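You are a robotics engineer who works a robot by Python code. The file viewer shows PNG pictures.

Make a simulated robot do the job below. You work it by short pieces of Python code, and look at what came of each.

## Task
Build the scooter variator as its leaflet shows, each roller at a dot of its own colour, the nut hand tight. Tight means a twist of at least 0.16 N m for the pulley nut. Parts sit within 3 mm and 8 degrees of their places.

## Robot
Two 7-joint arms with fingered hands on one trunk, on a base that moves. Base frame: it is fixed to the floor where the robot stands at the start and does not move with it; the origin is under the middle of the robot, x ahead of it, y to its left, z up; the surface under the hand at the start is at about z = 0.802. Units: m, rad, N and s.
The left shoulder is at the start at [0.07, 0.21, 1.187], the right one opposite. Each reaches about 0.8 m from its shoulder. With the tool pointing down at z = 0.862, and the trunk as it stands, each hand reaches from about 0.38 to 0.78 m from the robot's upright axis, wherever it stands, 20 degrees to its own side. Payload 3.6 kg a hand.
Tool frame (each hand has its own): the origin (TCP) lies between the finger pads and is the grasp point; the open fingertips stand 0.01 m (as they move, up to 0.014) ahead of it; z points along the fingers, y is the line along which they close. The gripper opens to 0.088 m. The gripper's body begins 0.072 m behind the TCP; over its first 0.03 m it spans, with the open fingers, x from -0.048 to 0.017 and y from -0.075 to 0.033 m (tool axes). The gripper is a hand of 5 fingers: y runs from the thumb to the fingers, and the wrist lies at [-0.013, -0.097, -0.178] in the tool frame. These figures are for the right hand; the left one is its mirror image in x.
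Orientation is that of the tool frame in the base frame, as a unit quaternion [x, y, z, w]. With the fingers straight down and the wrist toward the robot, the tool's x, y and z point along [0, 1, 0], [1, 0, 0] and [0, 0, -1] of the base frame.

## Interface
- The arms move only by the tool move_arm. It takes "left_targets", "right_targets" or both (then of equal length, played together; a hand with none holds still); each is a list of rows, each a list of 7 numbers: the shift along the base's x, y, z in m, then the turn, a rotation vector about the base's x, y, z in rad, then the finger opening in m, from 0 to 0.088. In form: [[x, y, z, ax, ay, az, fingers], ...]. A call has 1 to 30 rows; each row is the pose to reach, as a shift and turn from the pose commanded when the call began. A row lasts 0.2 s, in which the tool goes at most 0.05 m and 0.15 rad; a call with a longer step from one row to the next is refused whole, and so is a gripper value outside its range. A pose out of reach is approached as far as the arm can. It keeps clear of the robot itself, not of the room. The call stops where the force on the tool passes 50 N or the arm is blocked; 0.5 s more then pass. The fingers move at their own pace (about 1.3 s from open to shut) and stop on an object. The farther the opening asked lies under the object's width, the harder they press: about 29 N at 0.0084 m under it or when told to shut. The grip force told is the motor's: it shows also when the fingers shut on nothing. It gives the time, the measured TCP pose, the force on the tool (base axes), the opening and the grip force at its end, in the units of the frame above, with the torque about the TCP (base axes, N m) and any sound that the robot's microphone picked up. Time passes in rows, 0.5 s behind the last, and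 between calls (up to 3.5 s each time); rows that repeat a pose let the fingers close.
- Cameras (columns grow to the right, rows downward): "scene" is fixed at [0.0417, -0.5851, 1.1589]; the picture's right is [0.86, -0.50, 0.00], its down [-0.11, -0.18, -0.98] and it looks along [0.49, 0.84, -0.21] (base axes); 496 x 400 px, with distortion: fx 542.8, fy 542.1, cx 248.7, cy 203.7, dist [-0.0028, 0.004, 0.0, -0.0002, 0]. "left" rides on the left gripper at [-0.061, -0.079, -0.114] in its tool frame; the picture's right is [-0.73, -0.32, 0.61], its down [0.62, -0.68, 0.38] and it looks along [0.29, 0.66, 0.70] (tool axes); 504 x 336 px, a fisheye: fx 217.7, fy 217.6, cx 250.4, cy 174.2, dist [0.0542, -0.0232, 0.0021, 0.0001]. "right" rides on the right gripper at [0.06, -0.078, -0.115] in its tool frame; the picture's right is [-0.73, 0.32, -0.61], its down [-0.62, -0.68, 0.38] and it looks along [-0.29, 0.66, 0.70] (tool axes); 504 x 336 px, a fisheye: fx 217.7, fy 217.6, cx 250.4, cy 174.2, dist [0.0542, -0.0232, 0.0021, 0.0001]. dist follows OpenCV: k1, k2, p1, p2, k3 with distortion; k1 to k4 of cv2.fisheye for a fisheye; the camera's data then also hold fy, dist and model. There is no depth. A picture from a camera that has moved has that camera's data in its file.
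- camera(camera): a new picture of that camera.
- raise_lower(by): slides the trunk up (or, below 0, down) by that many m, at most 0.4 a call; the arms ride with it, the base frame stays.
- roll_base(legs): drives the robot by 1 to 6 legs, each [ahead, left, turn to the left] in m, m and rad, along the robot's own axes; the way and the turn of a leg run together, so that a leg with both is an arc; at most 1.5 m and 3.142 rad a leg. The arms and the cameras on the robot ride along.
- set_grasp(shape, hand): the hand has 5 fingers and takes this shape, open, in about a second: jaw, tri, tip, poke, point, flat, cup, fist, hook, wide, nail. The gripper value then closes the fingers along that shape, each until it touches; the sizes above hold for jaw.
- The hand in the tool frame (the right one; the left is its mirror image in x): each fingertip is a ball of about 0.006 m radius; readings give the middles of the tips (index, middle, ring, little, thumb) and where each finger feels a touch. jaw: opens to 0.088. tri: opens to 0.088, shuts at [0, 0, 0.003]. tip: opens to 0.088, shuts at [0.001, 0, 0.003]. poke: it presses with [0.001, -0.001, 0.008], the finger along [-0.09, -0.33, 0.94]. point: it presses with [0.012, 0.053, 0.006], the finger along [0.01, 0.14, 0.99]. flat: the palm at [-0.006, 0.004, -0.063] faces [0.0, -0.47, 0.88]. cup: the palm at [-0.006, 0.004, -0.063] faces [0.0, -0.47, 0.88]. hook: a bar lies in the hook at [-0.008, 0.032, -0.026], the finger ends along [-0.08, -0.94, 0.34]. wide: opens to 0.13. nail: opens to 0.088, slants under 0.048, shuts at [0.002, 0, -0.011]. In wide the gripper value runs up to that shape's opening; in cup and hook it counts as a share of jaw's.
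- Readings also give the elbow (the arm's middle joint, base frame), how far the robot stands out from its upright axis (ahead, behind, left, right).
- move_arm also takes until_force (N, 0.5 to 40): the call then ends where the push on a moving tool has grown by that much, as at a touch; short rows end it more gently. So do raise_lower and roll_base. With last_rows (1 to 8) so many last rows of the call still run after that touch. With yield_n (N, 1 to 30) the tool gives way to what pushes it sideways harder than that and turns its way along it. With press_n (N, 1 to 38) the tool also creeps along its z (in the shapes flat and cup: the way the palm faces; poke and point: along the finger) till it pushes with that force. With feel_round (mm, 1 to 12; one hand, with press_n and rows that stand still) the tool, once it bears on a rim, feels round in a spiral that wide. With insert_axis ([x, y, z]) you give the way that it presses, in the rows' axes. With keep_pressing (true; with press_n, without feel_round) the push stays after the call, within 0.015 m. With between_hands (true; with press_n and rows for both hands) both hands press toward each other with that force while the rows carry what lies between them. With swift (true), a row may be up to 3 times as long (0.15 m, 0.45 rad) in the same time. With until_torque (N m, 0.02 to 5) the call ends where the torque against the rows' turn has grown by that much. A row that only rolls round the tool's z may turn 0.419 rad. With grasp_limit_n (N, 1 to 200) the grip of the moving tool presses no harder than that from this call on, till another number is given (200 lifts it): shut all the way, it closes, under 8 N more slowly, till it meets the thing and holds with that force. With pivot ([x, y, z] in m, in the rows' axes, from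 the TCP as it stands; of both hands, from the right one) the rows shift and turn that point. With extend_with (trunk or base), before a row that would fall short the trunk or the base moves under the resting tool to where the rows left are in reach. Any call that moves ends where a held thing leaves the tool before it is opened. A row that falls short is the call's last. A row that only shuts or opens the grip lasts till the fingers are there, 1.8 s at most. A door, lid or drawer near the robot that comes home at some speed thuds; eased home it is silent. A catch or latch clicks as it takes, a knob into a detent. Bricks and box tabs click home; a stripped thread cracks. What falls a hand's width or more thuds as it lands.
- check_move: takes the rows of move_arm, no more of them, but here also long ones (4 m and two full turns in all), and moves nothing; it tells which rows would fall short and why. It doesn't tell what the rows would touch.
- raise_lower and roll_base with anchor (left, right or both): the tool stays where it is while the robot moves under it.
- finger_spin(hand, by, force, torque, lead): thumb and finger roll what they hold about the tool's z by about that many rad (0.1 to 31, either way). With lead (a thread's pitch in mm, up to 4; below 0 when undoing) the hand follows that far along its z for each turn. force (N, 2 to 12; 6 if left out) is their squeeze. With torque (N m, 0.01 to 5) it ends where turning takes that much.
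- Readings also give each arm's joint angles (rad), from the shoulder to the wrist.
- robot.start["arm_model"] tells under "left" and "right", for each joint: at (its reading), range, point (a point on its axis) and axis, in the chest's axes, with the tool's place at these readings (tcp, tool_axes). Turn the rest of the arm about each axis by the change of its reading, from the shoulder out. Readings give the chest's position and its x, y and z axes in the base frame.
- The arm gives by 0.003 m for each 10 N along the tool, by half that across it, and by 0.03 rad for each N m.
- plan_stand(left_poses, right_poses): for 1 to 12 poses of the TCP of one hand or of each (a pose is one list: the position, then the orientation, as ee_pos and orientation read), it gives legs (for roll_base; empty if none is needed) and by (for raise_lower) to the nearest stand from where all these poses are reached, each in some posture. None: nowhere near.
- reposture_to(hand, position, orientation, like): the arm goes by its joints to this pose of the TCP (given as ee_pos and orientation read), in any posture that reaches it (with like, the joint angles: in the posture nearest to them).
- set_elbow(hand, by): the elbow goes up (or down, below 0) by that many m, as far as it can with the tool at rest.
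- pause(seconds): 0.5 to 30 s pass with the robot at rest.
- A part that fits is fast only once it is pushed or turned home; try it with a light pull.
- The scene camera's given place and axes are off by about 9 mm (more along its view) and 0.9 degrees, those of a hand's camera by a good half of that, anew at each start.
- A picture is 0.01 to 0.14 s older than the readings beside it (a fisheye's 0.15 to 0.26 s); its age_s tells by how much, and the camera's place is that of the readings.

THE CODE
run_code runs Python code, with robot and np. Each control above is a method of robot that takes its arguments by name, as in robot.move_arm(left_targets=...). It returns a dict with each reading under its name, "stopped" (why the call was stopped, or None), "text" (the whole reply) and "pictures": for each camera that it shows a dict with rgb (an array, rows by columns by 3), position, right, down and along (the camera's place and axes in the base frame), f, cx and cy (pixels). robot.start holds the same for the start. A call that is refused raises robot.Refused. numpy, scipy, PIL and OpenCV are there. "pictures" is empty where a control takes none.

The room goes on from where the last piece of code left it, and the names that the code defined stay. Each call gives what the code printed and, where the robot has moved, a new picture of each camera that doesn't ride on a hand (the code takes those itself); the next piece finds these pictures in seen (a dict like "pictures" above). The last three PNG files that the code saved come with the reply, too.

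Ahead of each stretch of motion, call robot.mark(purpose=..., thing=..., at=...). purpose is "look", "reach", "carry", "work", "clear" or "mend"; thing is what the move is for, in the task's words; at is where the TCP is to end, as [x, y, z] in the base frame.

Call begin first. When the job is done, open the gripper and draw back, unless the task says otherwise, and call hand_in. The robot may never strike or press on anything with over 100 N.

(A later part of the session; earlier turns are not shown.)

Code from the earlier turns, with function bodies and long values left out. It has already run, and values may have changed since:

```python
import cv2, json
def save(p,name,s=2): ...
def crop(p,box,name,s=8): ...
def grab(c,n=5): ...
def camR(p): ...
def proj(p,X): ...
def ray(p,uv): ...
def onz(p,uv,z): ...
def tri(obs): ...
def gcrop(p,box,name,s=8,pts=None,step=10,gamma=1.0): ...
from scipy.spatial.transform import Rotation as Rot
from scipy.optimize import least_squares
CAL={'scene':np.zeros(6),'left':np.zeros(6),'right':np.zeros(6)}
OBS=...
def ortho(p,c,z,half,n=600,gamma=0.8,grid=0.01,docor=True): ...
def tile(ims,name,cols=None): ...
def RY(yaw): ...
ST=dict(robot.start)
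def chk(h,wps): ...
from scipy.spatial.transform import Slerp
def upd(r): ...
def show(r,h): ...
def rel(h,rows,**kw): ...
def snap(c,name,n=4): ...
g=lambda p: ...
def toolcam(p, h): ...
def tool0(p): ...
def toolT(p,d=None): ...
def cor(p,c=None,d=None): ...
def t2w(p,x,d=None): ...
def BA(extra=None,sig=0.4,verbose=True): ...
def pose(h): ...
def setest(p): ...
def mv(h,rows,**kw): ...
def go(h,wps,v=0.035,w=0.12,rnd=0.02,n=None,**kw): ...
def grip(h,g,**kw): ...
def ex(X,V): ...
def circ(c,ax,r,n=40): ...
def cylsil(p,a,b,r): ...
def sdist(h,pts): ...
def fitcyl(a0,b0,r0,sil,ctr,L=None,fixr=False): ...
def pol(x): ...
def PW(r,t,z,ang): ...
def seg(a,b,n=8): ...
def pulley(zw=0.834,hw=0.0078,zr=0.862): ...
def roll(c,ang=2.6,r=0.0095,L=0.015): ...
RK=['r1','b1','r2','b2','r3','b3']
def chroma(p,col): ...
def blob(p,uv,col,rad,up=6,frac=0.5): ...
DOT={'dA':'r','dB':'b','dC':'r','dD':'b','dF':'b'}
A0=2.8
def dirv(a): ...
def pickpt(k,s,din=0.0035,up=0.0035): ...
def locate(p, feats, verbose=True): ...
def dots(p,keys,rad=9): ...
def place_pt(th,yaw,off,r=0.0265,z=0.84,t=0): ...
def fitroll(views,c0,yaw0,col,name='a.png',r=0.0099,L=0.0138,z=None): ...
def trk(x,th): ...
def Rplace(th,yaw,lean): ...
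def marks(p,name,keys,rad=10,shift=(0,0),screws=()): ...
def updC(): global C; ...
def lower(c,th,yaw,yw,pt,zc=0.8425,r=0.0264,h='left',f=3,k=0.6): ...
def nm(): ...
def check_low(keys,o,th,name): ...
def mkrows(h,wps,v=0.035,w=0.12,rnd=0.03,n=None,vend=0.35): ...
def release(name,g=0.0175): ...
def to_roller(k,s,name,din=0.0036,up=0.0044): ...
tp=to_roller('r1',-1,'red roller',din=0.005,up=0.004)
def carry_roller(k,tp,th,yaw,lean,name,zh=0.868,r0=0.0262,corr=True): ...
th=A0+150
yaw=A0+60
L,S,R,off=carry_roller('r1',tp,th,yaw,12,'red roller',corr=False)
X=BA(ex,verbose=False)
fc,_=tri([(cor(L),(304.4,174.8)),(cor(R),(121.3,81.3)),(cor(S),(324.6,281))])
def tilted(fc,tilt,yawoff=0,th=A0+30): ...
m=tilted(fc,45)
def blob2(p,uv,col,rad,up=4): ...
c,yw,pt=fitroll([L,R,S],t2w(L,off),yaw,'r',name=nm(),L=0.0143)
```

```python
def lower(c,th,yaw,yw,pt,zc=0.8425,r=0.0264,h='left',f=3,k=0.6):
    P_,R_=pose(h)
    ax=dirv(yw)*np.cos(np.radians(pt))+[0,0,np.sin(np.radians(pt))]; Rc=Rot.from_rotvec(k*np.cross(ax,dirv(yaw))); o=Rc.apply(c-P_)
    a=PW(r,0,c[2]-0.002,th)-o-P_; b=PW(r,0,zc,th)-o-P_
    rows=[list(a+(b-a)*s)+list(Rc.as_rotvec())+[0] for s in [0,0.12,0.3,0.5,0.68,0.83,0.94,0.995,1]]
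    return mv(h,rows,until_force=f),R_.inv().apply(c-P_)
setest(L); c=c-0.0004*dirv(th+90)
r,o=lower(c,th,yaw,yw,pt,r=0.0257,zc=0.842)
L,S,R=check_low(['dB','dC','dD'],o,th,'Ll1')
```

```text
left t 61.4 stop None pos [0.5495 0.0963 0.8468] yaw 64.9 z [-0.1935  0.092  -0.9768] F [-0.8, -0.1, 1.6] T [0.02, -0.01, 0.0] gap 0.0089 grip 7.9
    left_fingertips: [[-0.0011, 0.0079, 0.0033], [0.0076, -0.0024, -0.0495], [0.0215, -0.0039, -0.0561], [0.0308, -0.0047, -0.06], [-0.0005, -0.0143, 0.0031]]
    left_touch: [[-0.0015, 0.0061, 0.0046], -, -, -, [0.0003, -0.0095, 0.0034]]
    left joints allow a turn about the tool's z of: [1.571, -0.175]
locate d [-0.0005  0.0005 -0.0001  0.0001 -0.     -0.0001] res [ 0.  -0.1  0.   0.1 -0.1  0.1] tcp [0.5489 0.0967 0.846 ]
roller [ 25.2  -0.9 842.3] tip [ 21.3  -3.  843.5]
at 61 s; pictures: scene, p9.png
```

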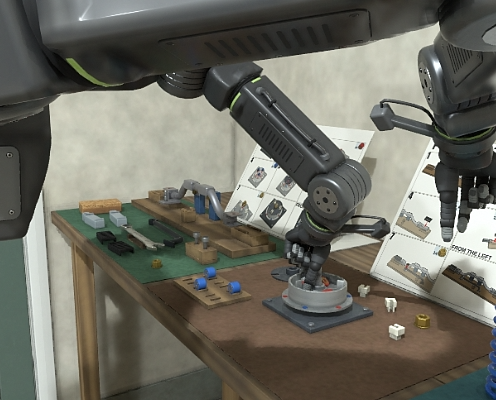

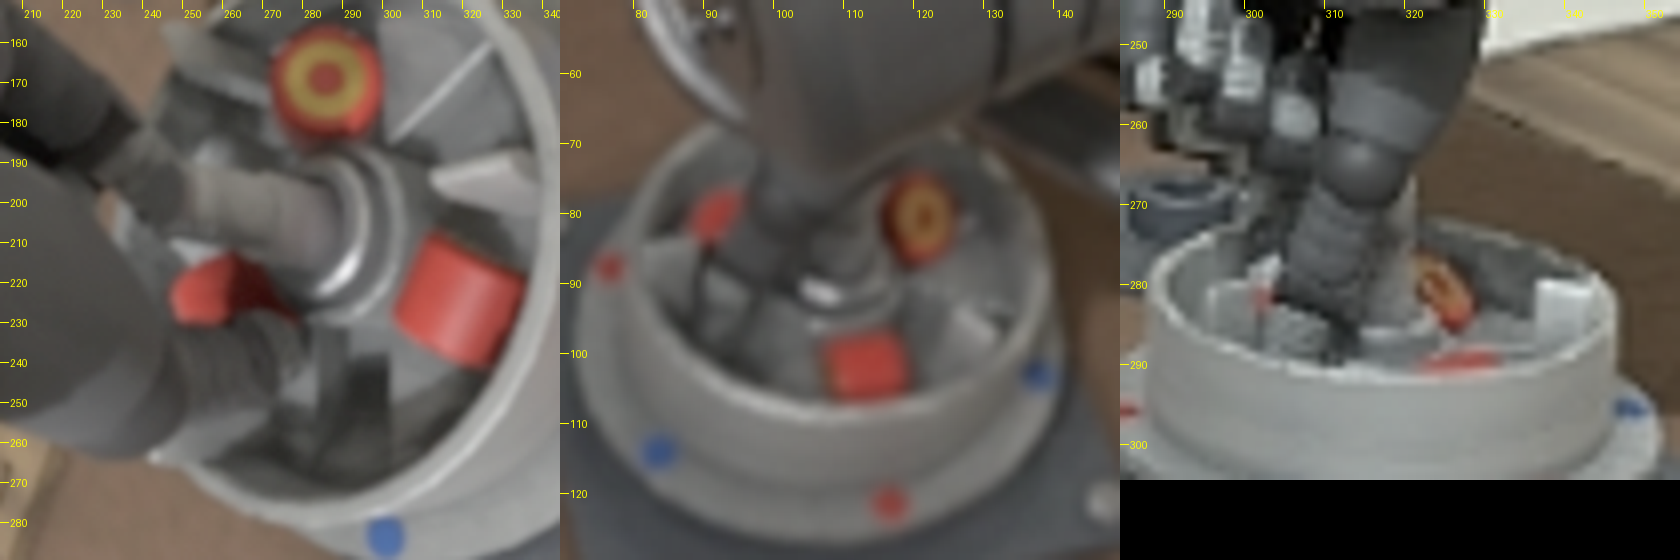

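```python
r=release('red roller',0.0215)
L,S,R=check_low(['dB','dC','dD'],o,th,'Ll1')
```

```text
meas-cmd mm [ 0.3 -0.5  0.7] rot [-0.0014  0.0016  0.0009]
left t 63.0 stop None pos [0.549  0.0966 0.8462] yaw 64.9 z [-0.1947  0.0916 -0.9766] F [-0.2, 0.0, 1.4] T [-0.03, 0.0, 0.0] gap 0.0217 grip 0.1
    left_mean force: [0.09, -0.06, 0.47]
    left_fingertips: [[0.0001, 0.0167, 0.0031], [0.0069, -0.0034, -0.0412], [0.0205, -0.0062, -0.0478], [0.0309, -0.0058, -0.0534], [0.0, -0.0178, 0.0033]]
    left_touch: [-, -, -, -, [-0.0019, -0.021, 0.0103]]
    right_mean force: [0.02, -0.26, -0.05]
    left joints allow a turn about the tool's z of: [1.571, -0.175]
locate d [-0.0006  0.0003 -0.0007  0.0002 -0.     -0.0001] res [ 0.1 -0.2  0.   0.  -0.1  0.2] tcp [0.5484 0.0964 0.8453]
roller [ 25.4  -0.4 841.6] tip [ 21.6  -2.6 842.8]
at 63 s; pictures: scene, p10.png
```

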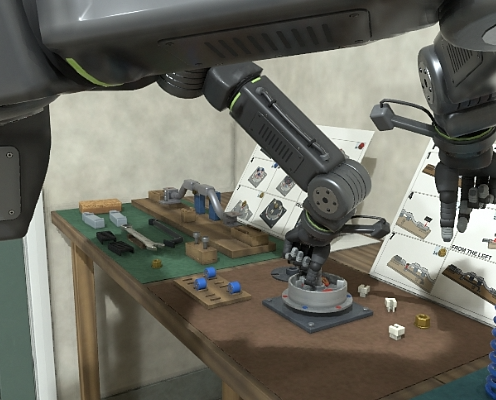

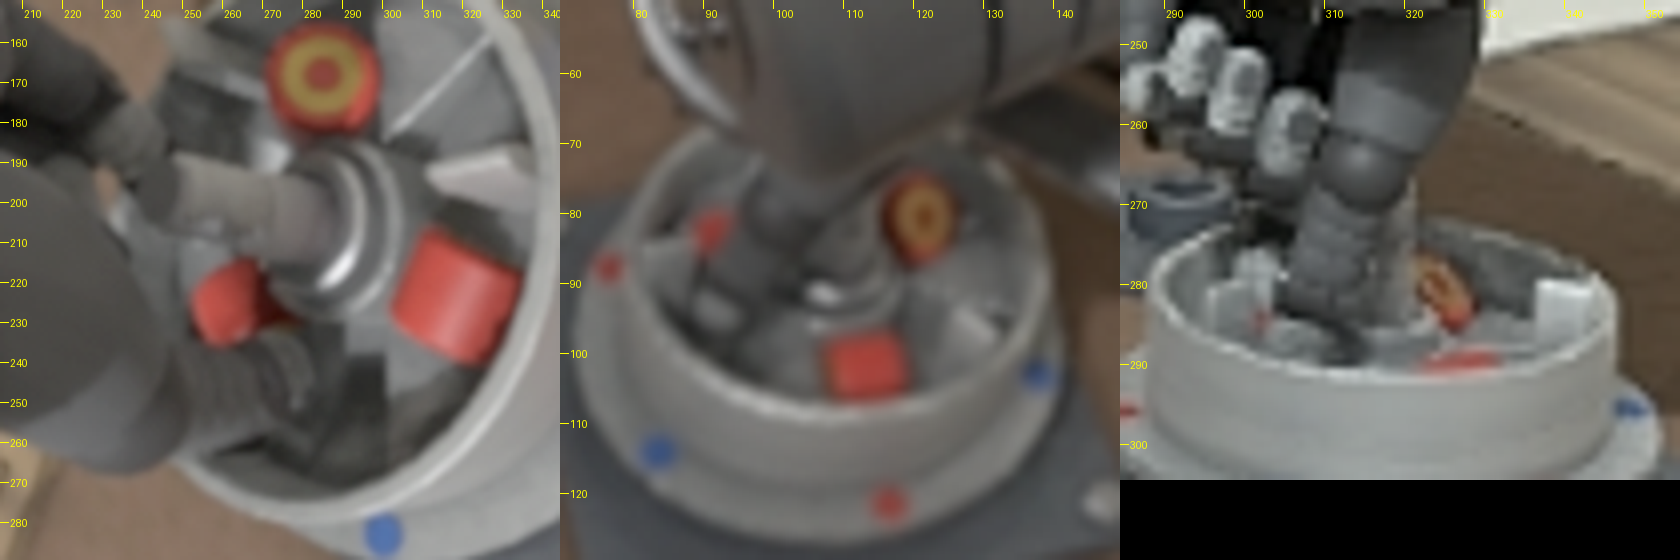

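```python
thm=A0+30; TH=np.array([0,-0.0493,0.0006]); ym=55
def thumb_at(r,t,z): return PW(r,t,z,thm)-RY(ym).apply(TH)
tp=thumb_at(0.0256,-0.0185,0.8445); print(tp, chk('left',[(tp+[0,0,0.05],ym),(tp,ym),(thumb_at(0.0256,-0.009,0.843),ym)]).split('\n')[0])
P_,R_=pose('left')
robot.mark(purpose='mend',thing='red roller',at=list(tp))
r=go('left',[(P_+[0,0,0.03],None,0.0215),(P_+[0.003,0,0.058],None,0.03),(np.r_[0.5*(P_[:2]+tp[:2]),0.905],ym,0.07),(np.r_[tp[:2],0.895],ym,0.088),(tp+[0,0,0.02],ym,0.088)],v=0.02,rnd=0.01)
L=snap('left','Lm');S=snap('scene','Sm');R=snap('right','Rm')
m=np.r_[pulley(zw=0.8355,hw=0.0083,zr=0.86),tilted(fc,45)]
tile([gcrop(L,(230,170,400,336),None,5,gamma=0.7,pts=np.r_[proj(cor(L),m),proj(cor(L),[X[j] for j in DOT])]),gcrop(S,(285,235,365,305),None,10,gamma=0.8)],nm())
gcrop(R,(70,40,170,130),nm(),8,gamma=0.8)
```

```text
[0.6258 0.1232 0.8451] every row is in reach
   meas-cmd mm [ 0.8 -0.1  0.4] rot [-0.0006 -0.0019 -0.0004]
left t 65.7 stop None pos [0.626  0.1232 0.8652] yaw 55.0 z [ 0.0006 -0.0002 -1.    ] F [-0.2, 0.1, 0.6] T [-0.04, 0.01, 0.0] gap 0.0765 grip 0.2
    left_fingertips: [[-0.0003, 0.049, 0.0012], [0.0075, -0.0032, -0.0402], [0.0216, -0.006, -0.0461], [0.03, -0.0077, -0.0522], [0.0012, -0.0503, 0.0008]]
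    left joints allow a turn about the tool's z of: [1.396, -0.524]
at 68 s; pictures: scene, p11.png, p12.png
```

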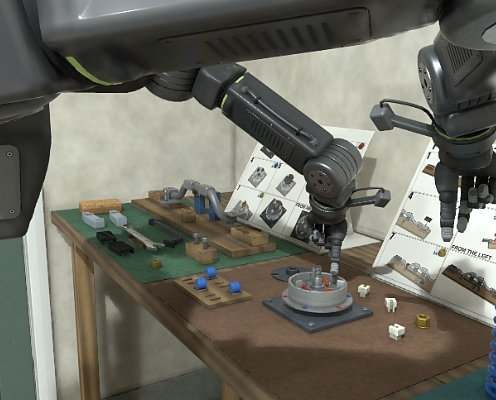

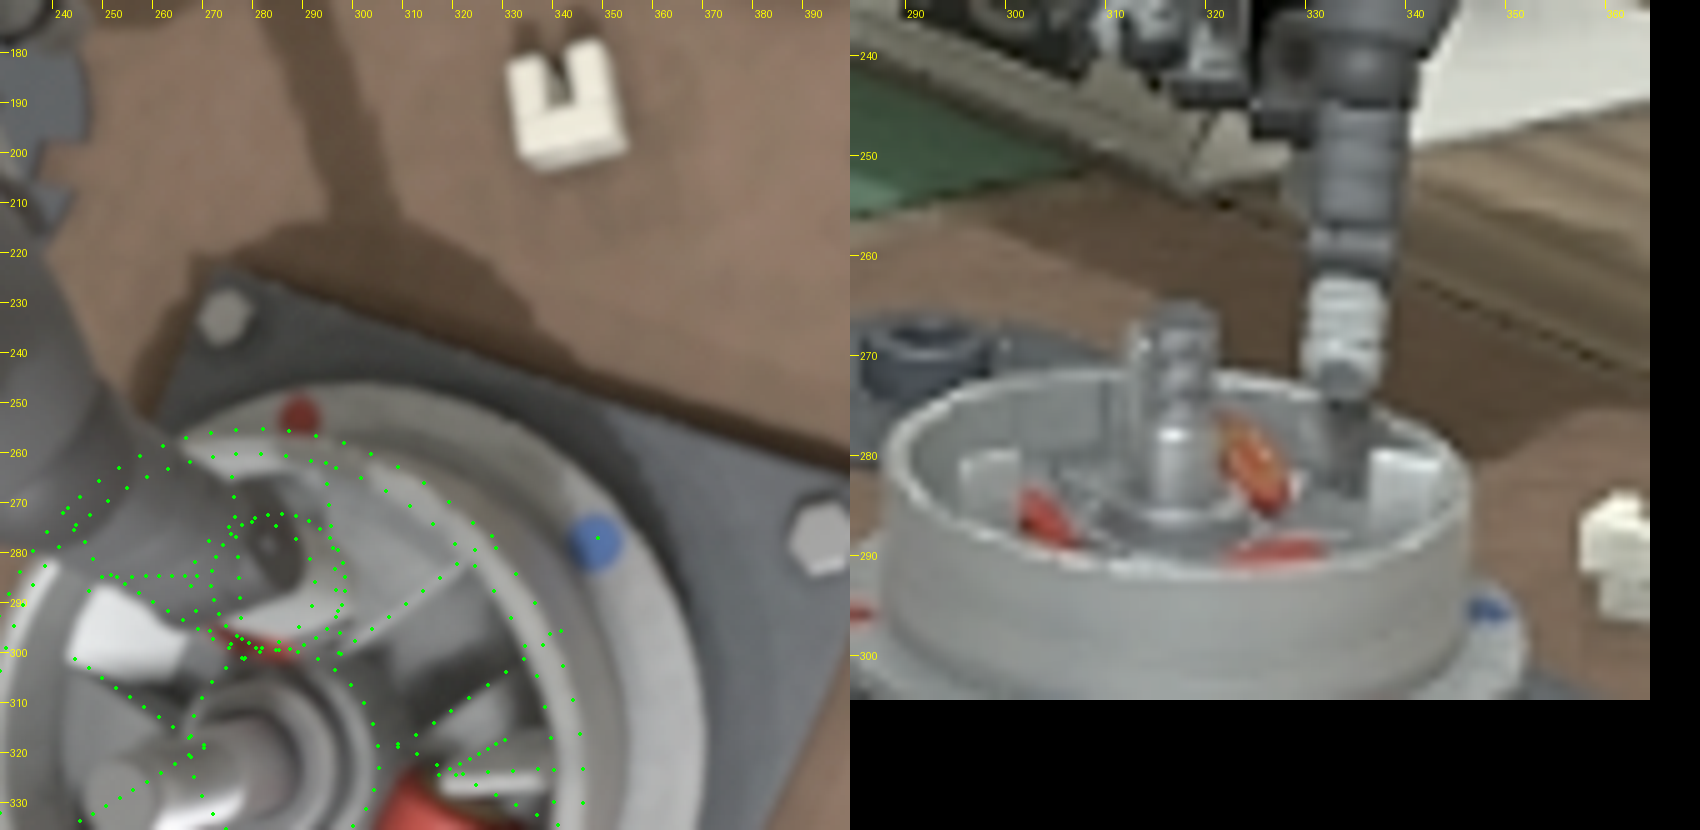

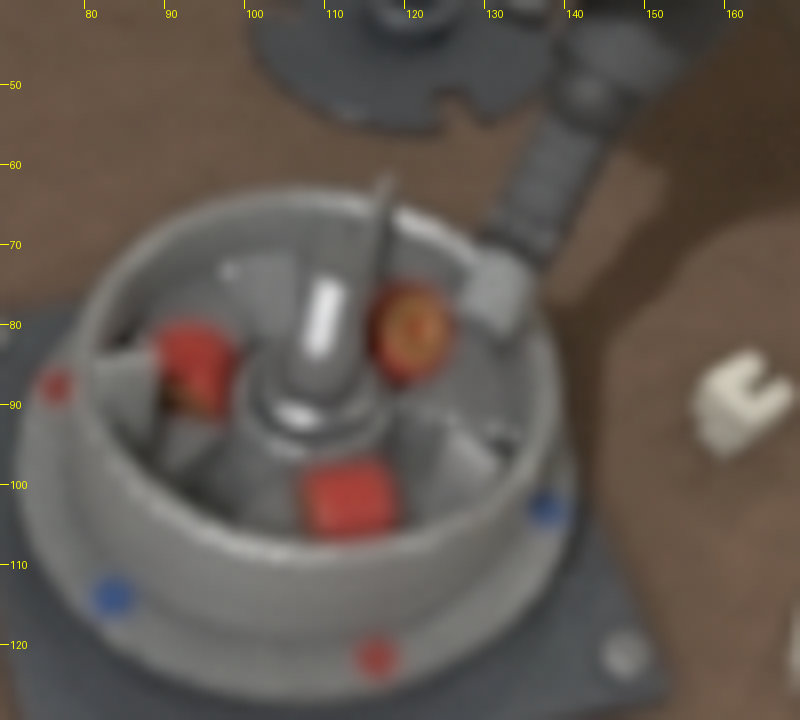

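```python
locate(L,[(X['dD'],blob(L,(348,278),'b',10)[0]),(X['s4'],(274.5,232.7)),(X['s2'],(393.7,277))]); setest(L)
TH=np.array([0.0006,-0.0498,0.0007]); print(trk(t2w(L,TH),thm))
P_,R_=pose('left')
way=[(-0.0180,0.860),(-0.0172,0.854),(-0.0165,0.848),(-0.0155,0.8445),(-0.0140,0.8434),(-0.0125,0.8432),(-0.0110,0.843),(-0.0097,0.8428),(-0.0096,0.8428)]
rows=[list(PW(0.0256,t,z,thm)-R_.apply(TH)-P_)+[0,0,0,0.088] for t,z in way]
r=mv('left',rows,until_force=6)
L=snap('left','Lm');S=snap('scene','Sm');R=snap('right','Rm'); print(trk(t2w(L,TH),thm))
tile([gcrop(L,(230,230,330,330),None,6,gamma=0.7),gcrop(S,(300,255,350,305),None,12,gamma=0.8),gcrop(R,(95,60,145,110),None,12,gamma=0.8)],nm())
```

```text
locate d [ 0.0006 -0.0001 -0.0001 -0.0007 -0.0003 -0.0002] res [-0.7 -0.   0.3 -0.   0.4 -0. ] tcp [0.627  0.1226 0.8653]
[ 25.6 -19.2 864.6]
left t 72.0 stop None pos [0.6201 0.1321 0.8438] yaw 55.0 z [ 0.0044  0.0007 -1.    ] F [-0.4, -0.3, 0.2] T [-0.03, 0.0, -0.01] gap 0.0765 grip 0.0
    left_fingertips: [[-0.0003, 0.049, 0.0012], [0.0075, -0.0032, -0.0402], [0.0216, -0.006, -0.0461], [0.03, -0.0077, -0.0522], [0.0003, -0.0505, 0.0004]]
    left joints allow a turn about the tool's z of: [1.396, -0.524]
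[ 25.   -8.8 843.7]
at 74 s; pictures: scene, p13.png
```

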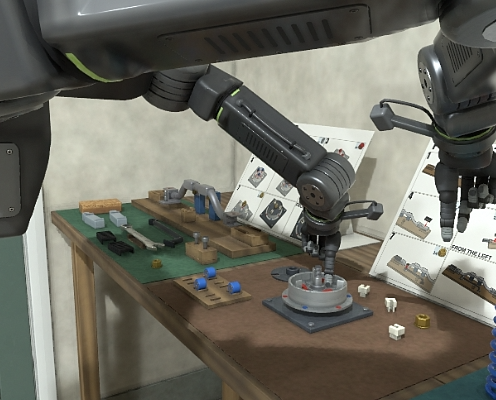

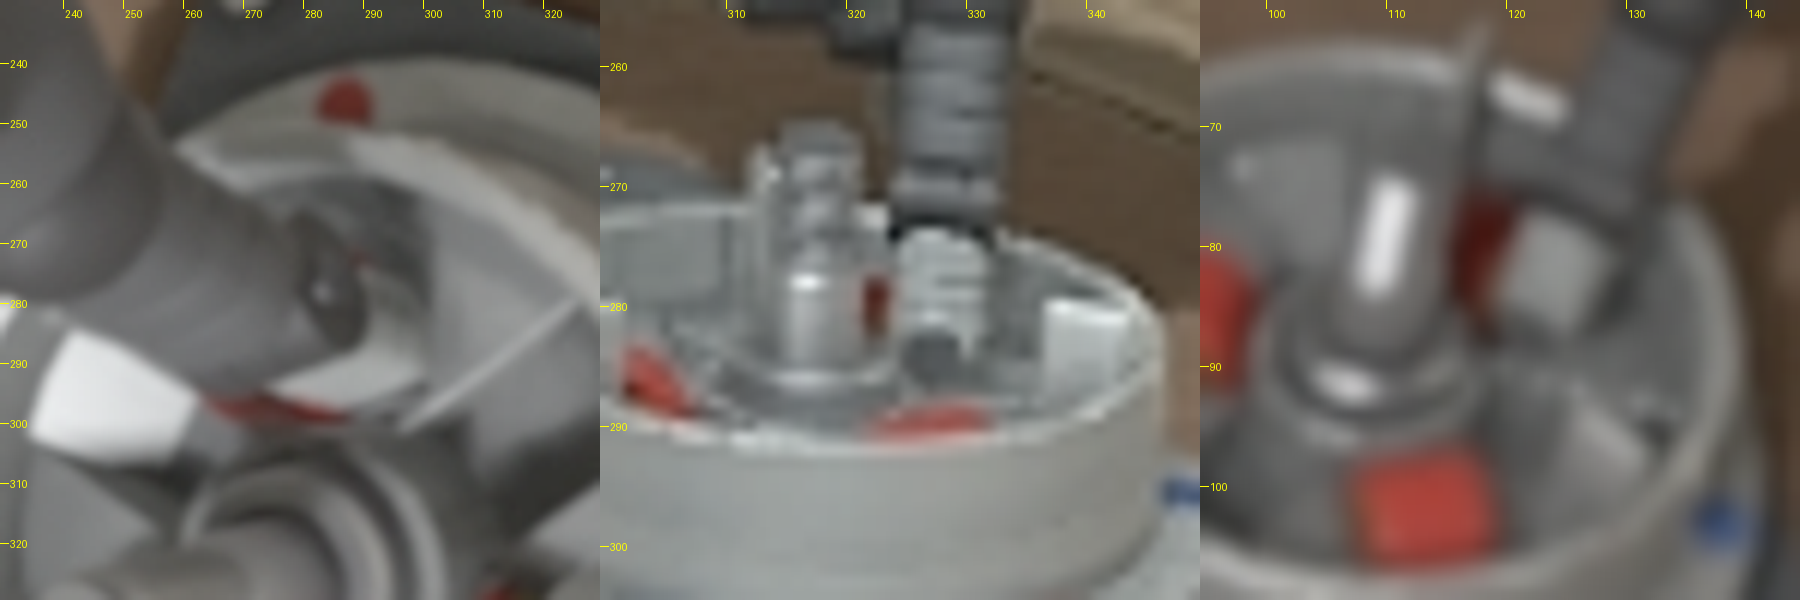

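```python
d=-dirv(thm+90)
rows=[list(d*a+[0,0,z])+[0,0,0,0.088] for a,z in [(0.002,0),(0.005,0.0003),(0.0075,0.002),(0.009,0.010),(0.009,0.021),(0.009,0.026),(0.009,0.0262)]]
r=mv('left',rows)
L=snap('left','Lm');S=snap('scene','Sm');R=snap('right','Rm')
tile([gcrop(L,(230,230,330,330),None,6,gamma=0.7),gcrop(S,(300,255,350,305),None,12,gamma=0.8),gcrop(R,(85,60,145,110),None,11,gamma=0.8)],nm())
```

```text
meas-cmd mm [-0.7 -1.1  1.2] rot [0.0006 0.0019 0.    ]
left t 79.4 stop None pos [0.6248 0.1242 0.8704] yaw 55.0 z [ 0.0038  0.0009 -1.    ] F [-0.3, 0.1, 0.3] T [0.01, 0.01, 0.02] gap 0.0765 grip 0.1
    left_fingertips: [[-0.0003, 0.049, 0.0012], [0.0075, -0.0032, -0.0402], [0.0216, -0.006, -0.0461], [0.03, -0.0077, -0.0522], [0.0003, -0.0505, 0.0004]]
    left joints allow a turn about the tool's z of: [1.396, -0.524]
at 82 s; pictures: scene, p14.png
```

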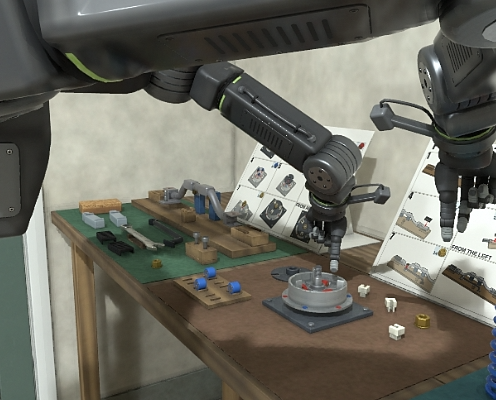

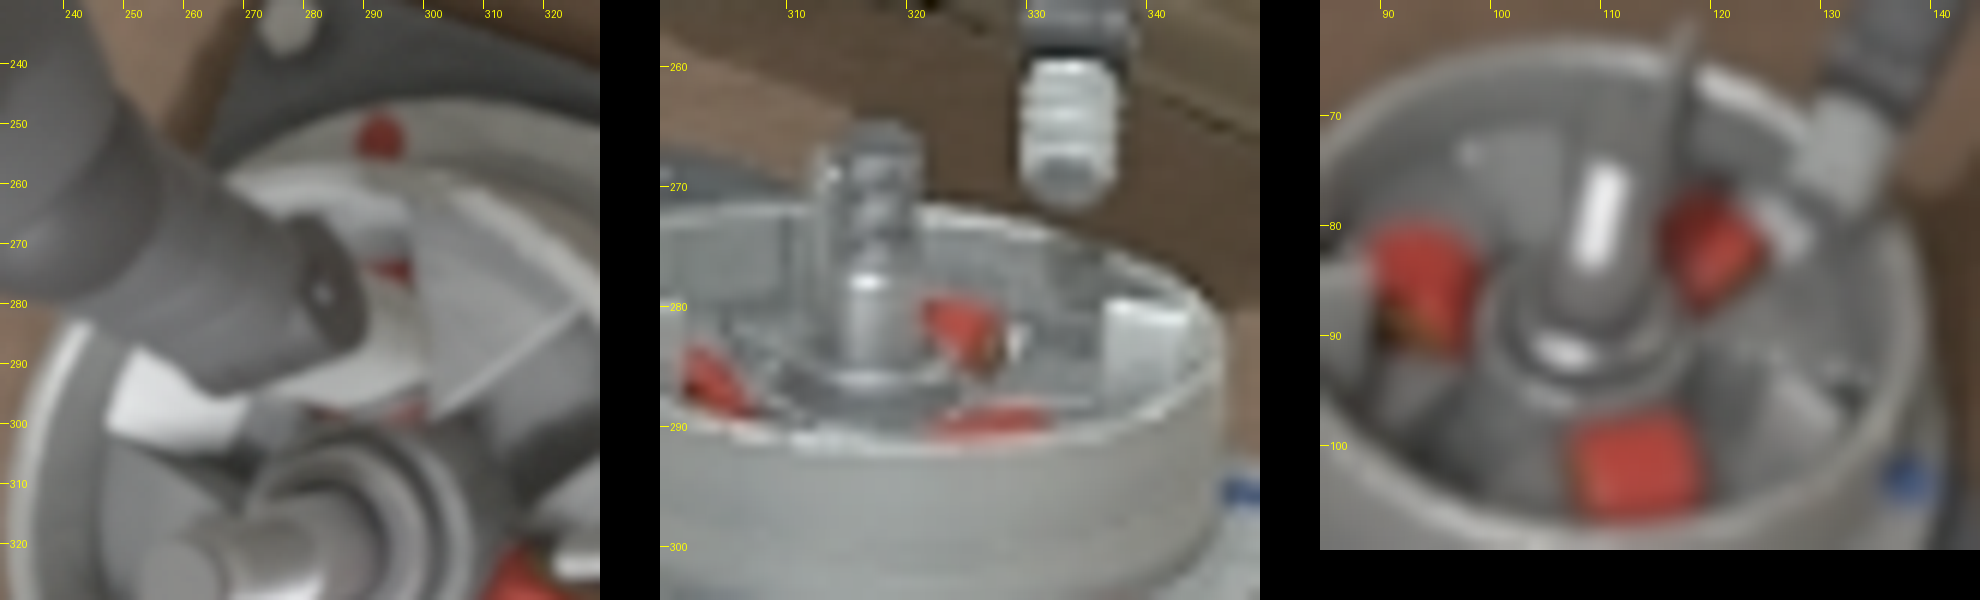

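```python
def seated(keys,z=0.8345,r=0.0256): return np.concatenate([roll(PW(r,0,z,a),a+90,r=0.01,L=0.0143) for a in keys])
def pick_look(k,tp):
    L=snap('left','Lp_'+k);S=snap('scene','Sp_'+k)
    locate(L,dots(L,['dA','dB','dF'],7)); setest(L)
    P_,R_=toolT(L); print('roller in tool',R_.T@(X[k]-P_),'want',R_.T@(X[k]-tp))
    m=np.concatenate([roll(X[j],A0,r=0.01,L=0.014) for j in RK]); u,v=proj(cor(S),X[k])[0].astype(int)
    R=snap('right','Rp_'+k); locate(R,dots(R,['dA','dB','dC','dD'],6),False)
    tile([gcrop(L,(215,170,315,270),None,6,pts=proj(cor(L),m),gamma=0.8),gcrop(S,(u-25,v-30,u+25,v+20),None,12,gamma=0.8,pts=proj(cor(S),roll(X[k],A0,r=0.01,L=0.014))),gcrop(R,(70,55,145,130),None,8,gamma=0.7,pts=proj(cor(R),seated(DONE)))],nm())
DONE=[A0+30,A0+150,A0-90]
tp=pickpt('b2',-1,0.005,0.005); P_,R_=pose('left')
robot.mark(purpose='reach',thing='blue roller',at=list(tp))
r=go('left',[(P_+[0,0.003,0.035],None,0.08),(np.r_[0.45*P_[:2]+0.55*tp[:2],0.91],20,0.04),(tp+[0,0,0.04],A0,0.026),(tp,A0,0.026)],v=0.03,w=0.125,rnd=0.014)
pick_look('b2',tp)
```

```text
meas-cmd mm [-0.1  0.  -0.4] rot [-0.0044  0.007  -0.0008]
left t 85.6 stop None pos [0.4686 0.2797 0.8275] yaw 2.8 z [-0.0021 -0.0013 -1.    ] F [0.4, -0.3, -0.2] T [0.04, 0.02, 0.01] gap 0.0274 grip 0.0
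    left_fingertips: [[-0.0002, 0.0191, 0.0027], [0.0064, -0.0025, -0.0396], [0.0216, -0.006, -0.0461], [0.03, -0.0077, -0.0522], [-0.0004, -0.0189, 0.0023]]
    left joints allow a turn about the tool's z of: [0.698, -2.094]
locate d [ 0.0004  0.0002  0.0002 -0.0002 -0.0001  0.0003] res [-0.1  0.1  0.  -0.1  0.  -0.1] tcp [0.4691 0.2797 0.8277]
roller in tool [ 0.0046 -0.0005  0.008 ] want [0.0045 0.     0.008 ]
at 86 s; pictures: scene, p15.png
```

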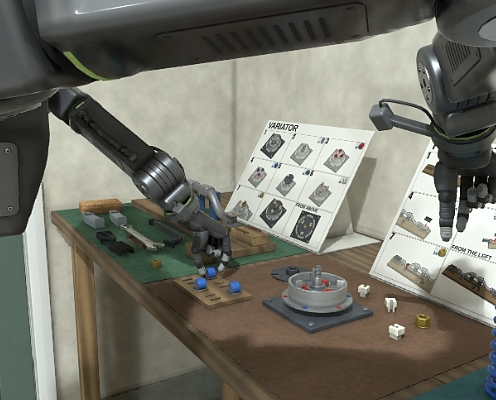

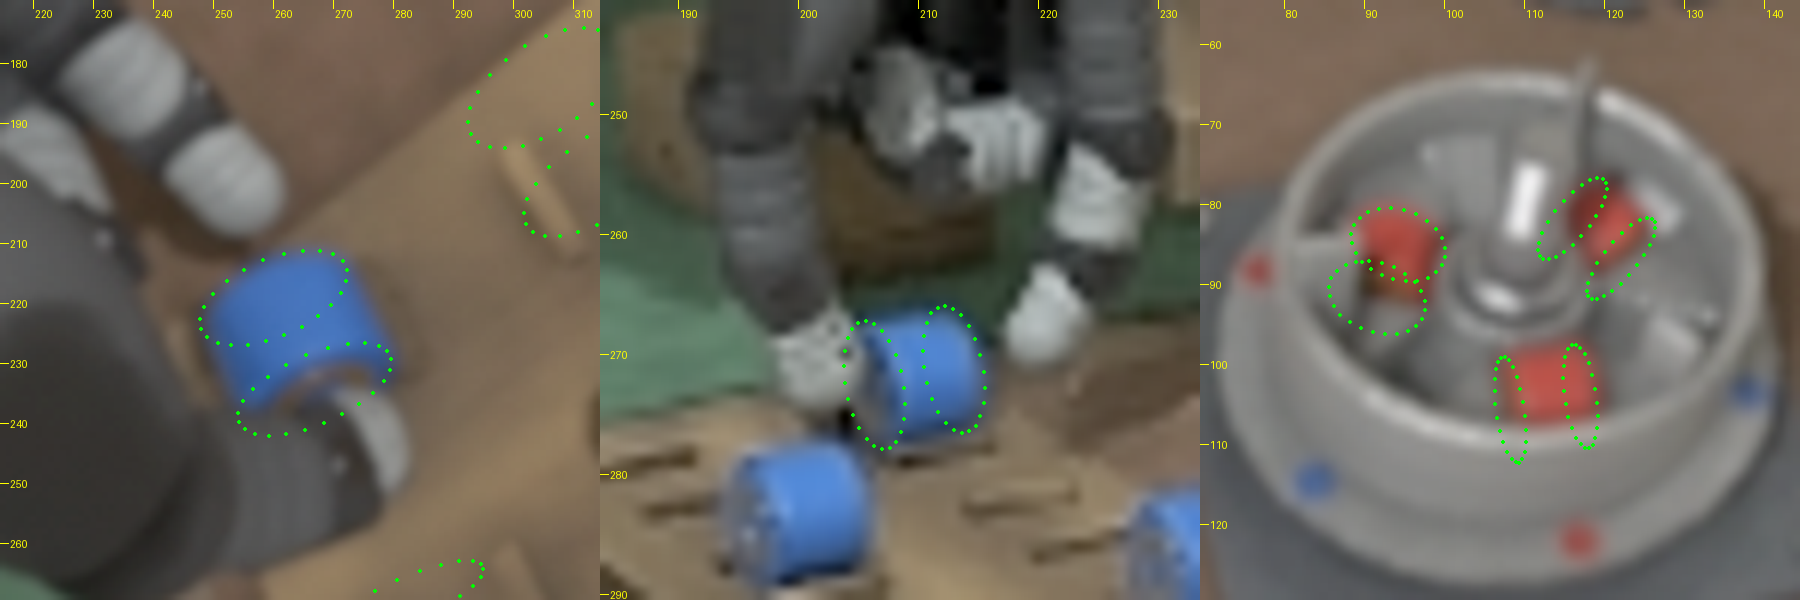

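```python
def carry_roller(k,tp,th,yaw,lean,name,zh=0.868,r0=0.0262,corr=False):
    P_,R_=pose('left'); d=tp-P_; Rp=Rplace(th,yaw,lean)
    if not corr: tp=P_.copy()
    off=RY(A0).inv().apply(X[k]-tp)-[0.001,0,0.0022]; off[1]=-0.0008
    hp=PW(r0,0,zh,th)-Rp.apply(off); t=chk('left',[(hp,Rp),(hp-[0,0,0.03],Rp)]).split('\n')[0]; print(t); assert t.startswith('every')
    r=mv('left',([list(d)+[0,0,0,0.021],list(d)+[0,0,0,0]] if corr else [[0,0,0,0,0,0,0]]),grasp_limit_n=8)
    assert r['left_finger_gap']>0.007
    robot.mark(purpose='carry',thing=name,at=list(PW(r0,0,0.843,th)-Rp.apply(off)))
    Rm=Slerp([0,1],Rot.concatenate([RY(A0),Rp]))(0.4)
    r=go('left',[(tp+[0,0,0.035],A0),(np.r_[0.55*tp[:2]+0.45*hp[:2],0.915],Rm),([hp[0],hp[1],0.912],Rp),(hp,Rp)],v=0.03,w=0.125,rnd=0.016)
    L=snap('left','Lh_'+k);S=snap('scene','Sh_'+k);R=snap('right','Rh_'+k)
    m=pulley(zw=0.8355,hw=0.0083,zr=0.86)
    tile([gcrop(L,(170,110,400,336),None,4,gamma=0.7,pts=np.r_[proj(cor(L),m),proj(cor(L),[X[j] for j in DOT])]),gcrop(S,(275,235,365,315),None,9,gamma=0.8)],nm())
    return L,S,R,off
th=A0+90; yaw=A0
L,S,R,off=carry_roller('b2',tp,th,yaw,6,'blue roller')
locate(L,dots(L,['dB','dC'],11)+dots(L,['dA'],11)[:0]); locate(R,dots(R,['dA','dB','dC','dD'],6))
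c,yw,pt=fitroll([L,R,S],t2w(L,off),yaw,'b',name=nm(),L=0.0143); print(trk(c,th), toolT(L)[1].T@(c-toolT(L)[0]),off,trk(t2w(L,[0,0,0.0025]),th))
```

```text
every row is in reach
   meas-cmd mm [-0.3 -0.1 -0.1] rot [-0.0018  0.0013  0.0002]
left t 87.3 stop None pos [0.469  0.2796 0.8276] yaw 2.7 z [-0.0046 -0.0045 -1.    ] F [0.2, -0.4, 0.0] T [0.0, -0.03, -0.01] gap 0.0125 grip 8.3
    left_mean force: [0.06, -0.09, 0.16]
    left_fingertips: [[-0.0001, 0.0103, 0.0033], [0.0068, -0.0034, -0.0432], [0.021, -0.0055, -0.0504], [0.0304, -0.0075, -0.0561], [-0.0001, -0.0118, 0.001]]
    left_touch: [[-0.0005, 0.0079, 0.0029], -, -, -, [0.0002, -0.0068, 0.0017]]
    right_mean force: [-0.09, 0.03, -0.15]
    left joints allow a turn about the tool's z of: [0.698, -2.094]
   meas-cmd mm [-1.1 -1.2  0.8] rot [ 0.0029 -0.0026  0.002 ]
left t 90.6 stop None pos [0.5654 0.1062 0.8736] yaw 2.8 z [-0.0044  0.1053 -0.9944] F [0.1, 0.5, 0.7] T [0.0, -0.01, -0.04] gap 0.0127 grip 8.1
    left_fingertips: [[-0.0001, 0.0103, 0.0033], [0.0072, -0.0019, -0.0483], [0.0207, -0.0043, -0.0543], [0.0309, -0.0049, -0.0592], [-0.0001, -0.0118, 0.001]]
    left_touch: [[-0.0008, 0.0076, 0.0031], -, -, -, [-0.0001, -0.0068, 0.0017]]
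    left joints allow a turn about the tool's z of: [0.873, -1.396]
locate d [ 0.0005  0.0005 -0.0002  0.0003 -0.0001  0.0001] res [-0.1 -0.2  0.   0.2] tcp [0.5655 0.1062 0.874 ]
locate d [ 0.     -0.     -0.0001 -0.0001 -0.      0.0001] res [ 0.2 -0.1 -0.1  0.1  0.2  0.  -0.2 -0.1] tcp [ 0.571  -0.1629  1.0004]
roller [0.5673 0.1125 0.8648] yaw -4.8 pitch 10.6 med res 0.38
[ 27.9  -2.7 864.8] [0.0052 0.0021 0.0098] [ 0.0035 -0.0008  0.0058] [ 21.9  -0.6 871.5]
at 91 s; pictures: scene, p16.png, p17.png
```

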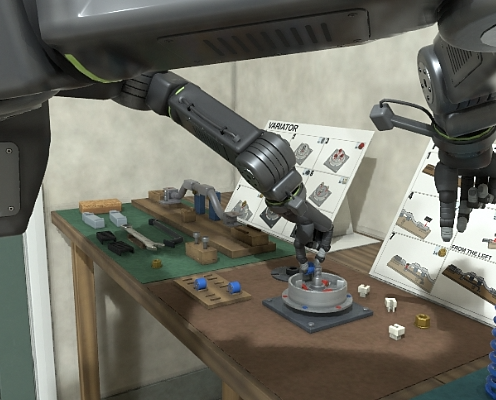

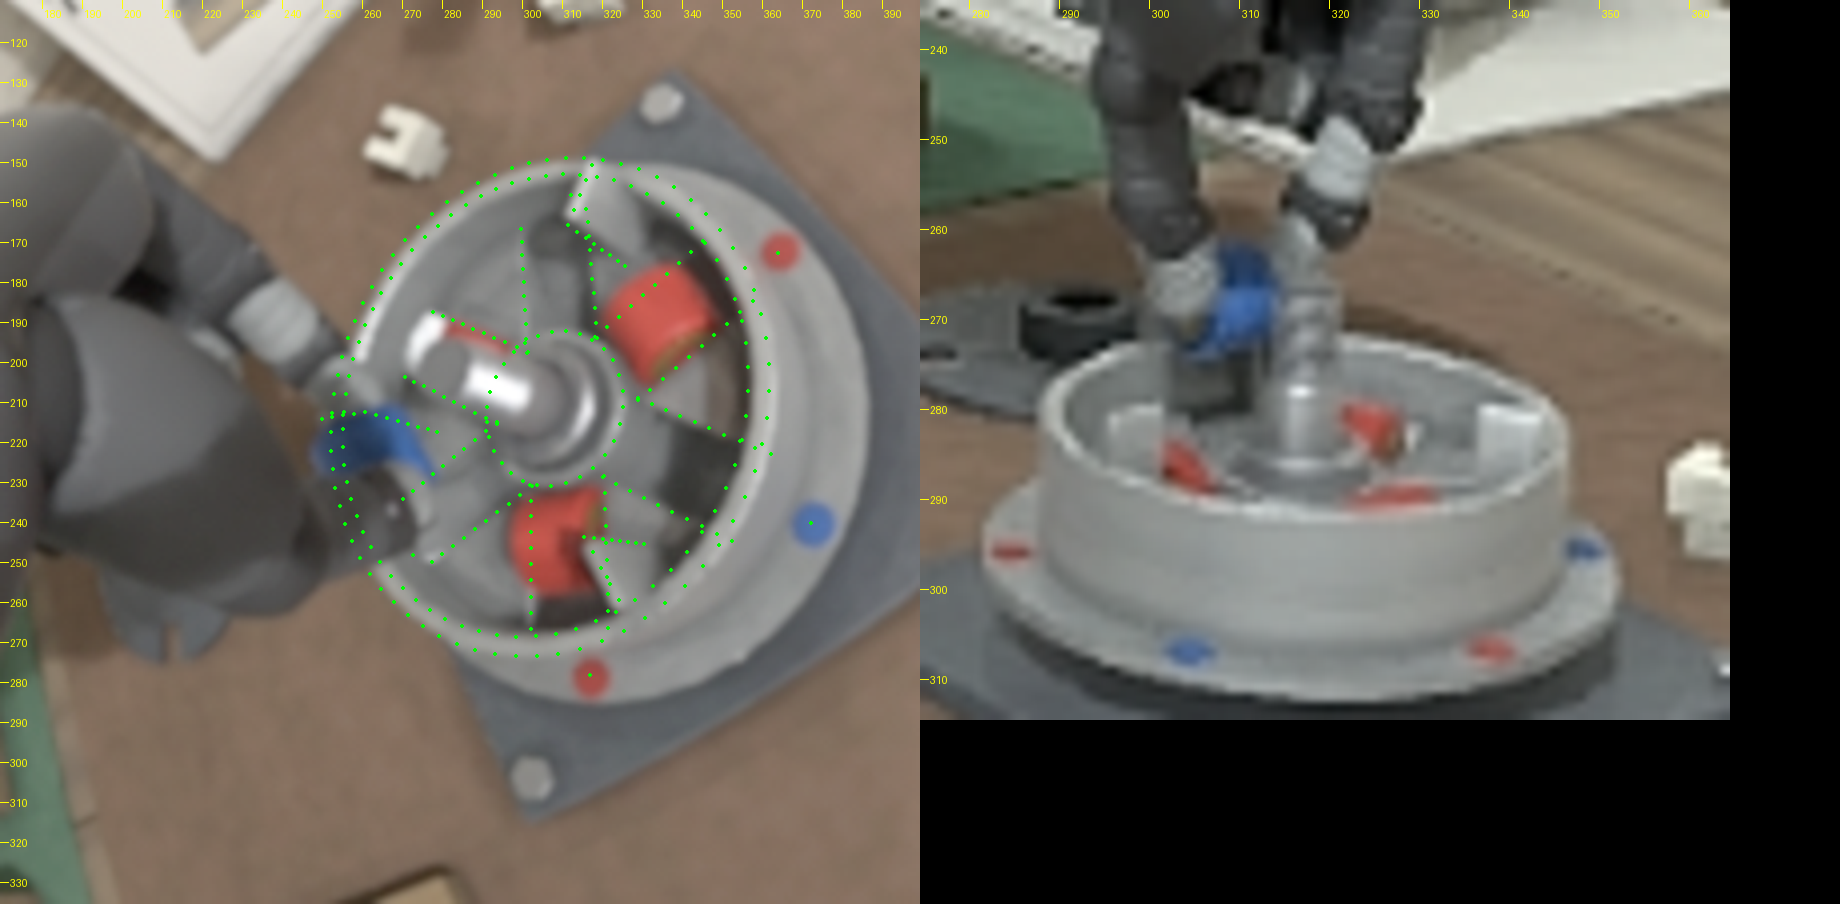

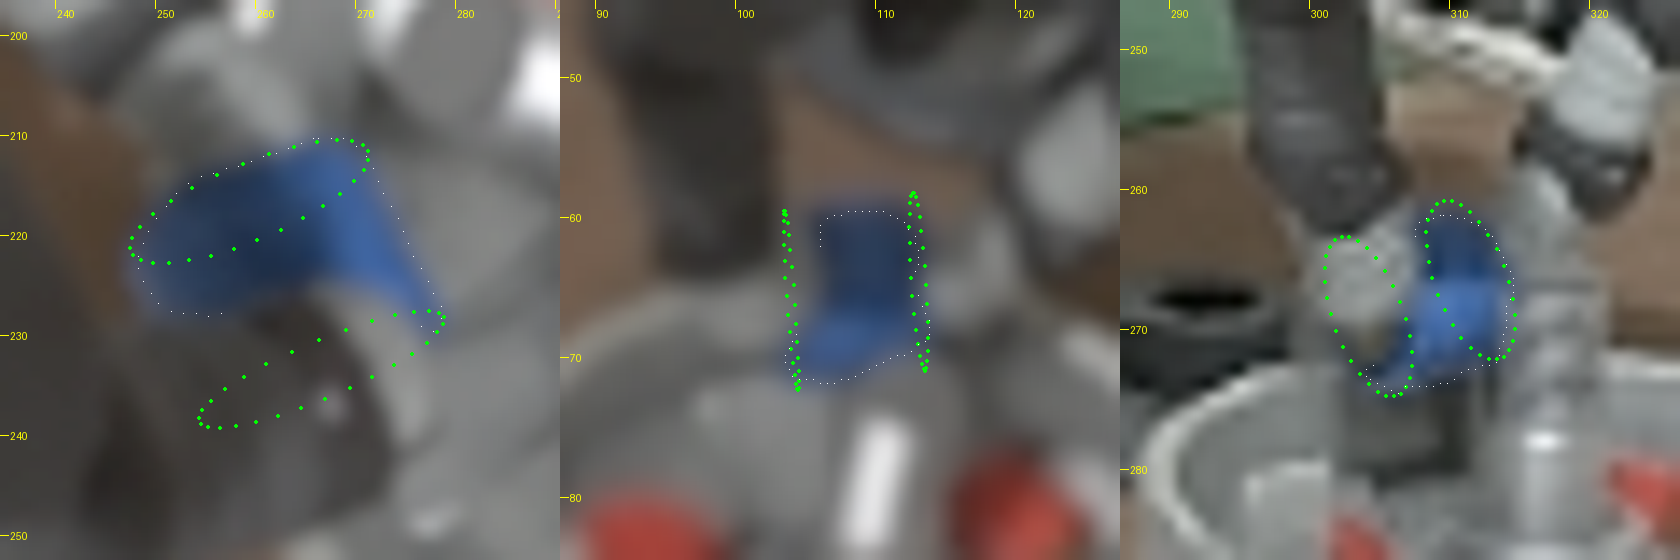

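```python
def touch_mid(h='left'):
    t=ST[h+'_touch']
    if isinstance(t,str): t=eval(t.replace('-,','None,').replace('-]','None]'))
    return t
print(touch_mid())
def fitroll2(views,off,yaw0,col,ymid,r=0.0099,L=0.0143):
    Lp=views[0]; c0=t2w(Lp,off); P_,R_=toolT(Lp); Q=[cor(p) for p in views]; pts=[]; V=[]
    for p,q in zip(views,Q):
        uv=proj(q,c0)[0]; rad=0.0175/np.linalg.norm(c0-q['position'])*q['f']*1.1
        try: pts.append(blob2(p,uv,col,rad)); V.append((p,q))
        except Exception as e: print('no blob in',p['cam'])
    def ends(x):
        ax=dirv(yaw0+x[3]*1000)*np.cos(np.radians(x[4]*1000))+np.array([0,0,np.sin(np.radians(x[4]*1000))]); return x[:3]+ax*L/2,x[:3]-ax*L/2
    def res(x):
        a,b=ends(x); o=[]; M=np.r_[circ(a,a-b,r,40),circ(b,a-b,r,40)]
        for (p,q),pp in zip(V,pts):
            h=cv2.convexHull(proj(q,M).astype(np.float32)); d=sdist(h,pp)/0.5
            o+=list(np.where(d>0,np.sqrt(np.log1p(d*d)),d/np.sqrt(1+np.abs(d)/2))*0.4)
        t=R_.T@(x[:3]-P_)
        o+=[x[3]*1000/2,x[4]*1000/2,(t[1]-ymid)/0.0004,(t[0]-off[0])/0.0015,(t[2]-off[2])/0.0012]
        return np.array(o)
    J=lambda x:np.array([(res(x+e)-res(x-e))/2e-4 for e in np.eye(5)*1e-4]).T
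    s=least_squares(res,np.r_[c0,0,0],jac=J,x_scale=1e-3)
    a,b=ends(s.x); M=np.r_[circ(a,a-b,r,30),circ(b,a-b,r,30)]; ims=[]
    for (p,q),pp in zip(V,pts):
        uv=proj(q,s.x[:3])[0]; hw=28 if p['cam']=='left' else 20; sc=560//(2*hw); box=(int(uv[0])-hw,int(uv[1])-hw,int(uv[0])+hw,int(uv[1])+hw)
        ims.append(gcrop(p,box,None,sc,pts=proj(q,M),gamma=0.65))
    tile(ims,nm()); c=s.x[:3]; print('roller',trk(c,th),'yaw %.1f pitch %.1f'%(yaw0+s.x[3]*1000,s.x[4]*1000),'in tool',R_.T@(c-P_),'tip',trk(t2w(Lp,[0,0,0.0025]),th))
    return c,yaw0+s.x[3]*1000,s.x[4]*1000
c,yw,pt=fitroll2([L,R,S],off,yaw,'b',0.0004)
```

```text
[[-0.0008, 0.0076, 0.0031], None, None, None, [-0.0001, -0.0068, 0.0017]]
roller [ 27.1  -0.8 865.9] yaw 2.1 pitch 0.3 in tool [0.0046 0.0002 0.0086] tip [ 21.9  -0.6 871.5]
at 91 s; pictures: p18.png
```

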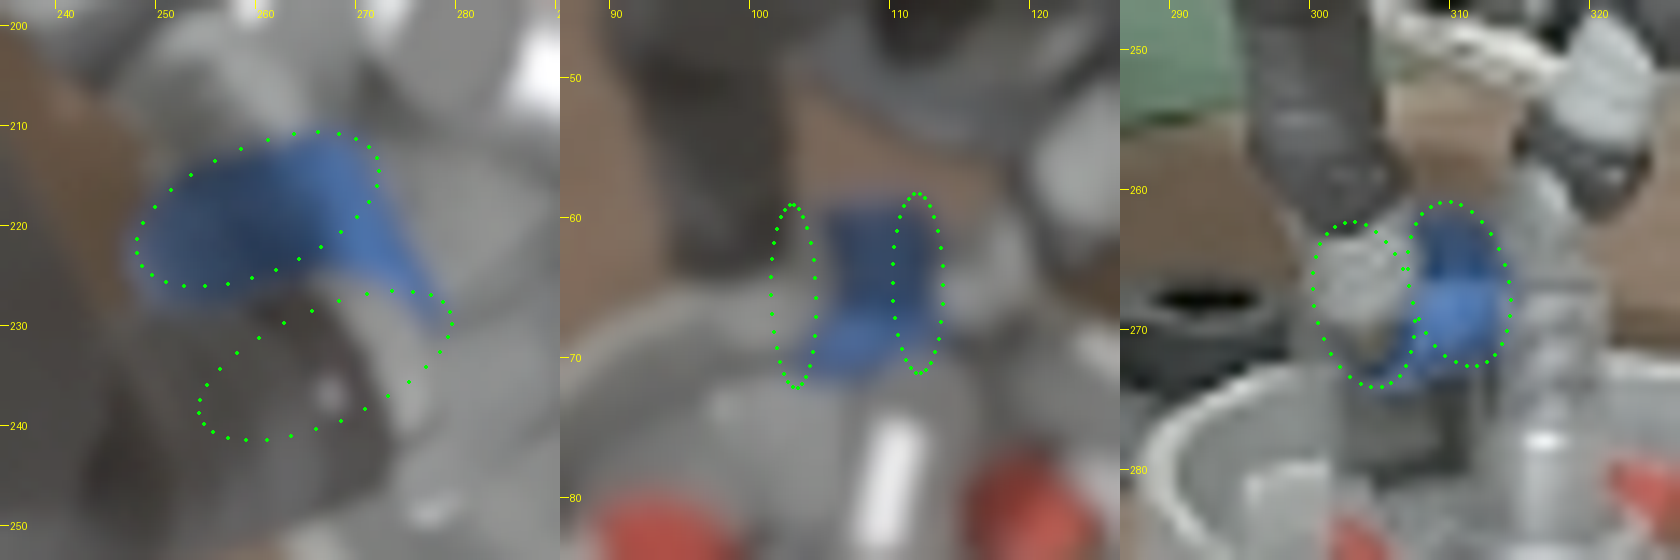

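```python
setest(L)
r,o=lower(c,th,yaw,yw,pt,r=0.0265,zc=0.8420)
L,S,R=check_low(['dB','dC'],o,th,'Llb2')
```

```text
left t 92.8 stop None pos [0.5646 0.1055 0.8502] yaw 2.9 z [-0.0027  0.1073 -0.9942] F [-0.5, 0.5, 0.7] T [-0.01, 0.03, 0.01] gap 0.0127 grip 7.8
    left_fingertips: [[-0.0001, 0.0103, 0.0033], [0.0072, -0.0019, -0.0483], [0.0207, -0.0043, -0.0543], [0.0309, -0.0049, -0.0592], [-0.0001, -0.0118, 0.001]]
    left_touch: [[0.0003, 0.0082, 0.0025], -, -, -, [0.0001, -0.0077, 0.0023]]
    left joints allow a turn about the tool's z of: [0.873, -1.396]
locate d [-0.0004  0.0001 -0.0006  0.0004  0.0002 -0.0006] res [-0.2 -0.1  0.3  0.2] tcp [0.5648 0.1052 0.8495]
roller [ 26.2   0.  841.4] tip [ 21.    0.2 847. ]
at 93 s; pictures: scene, p19.png
```

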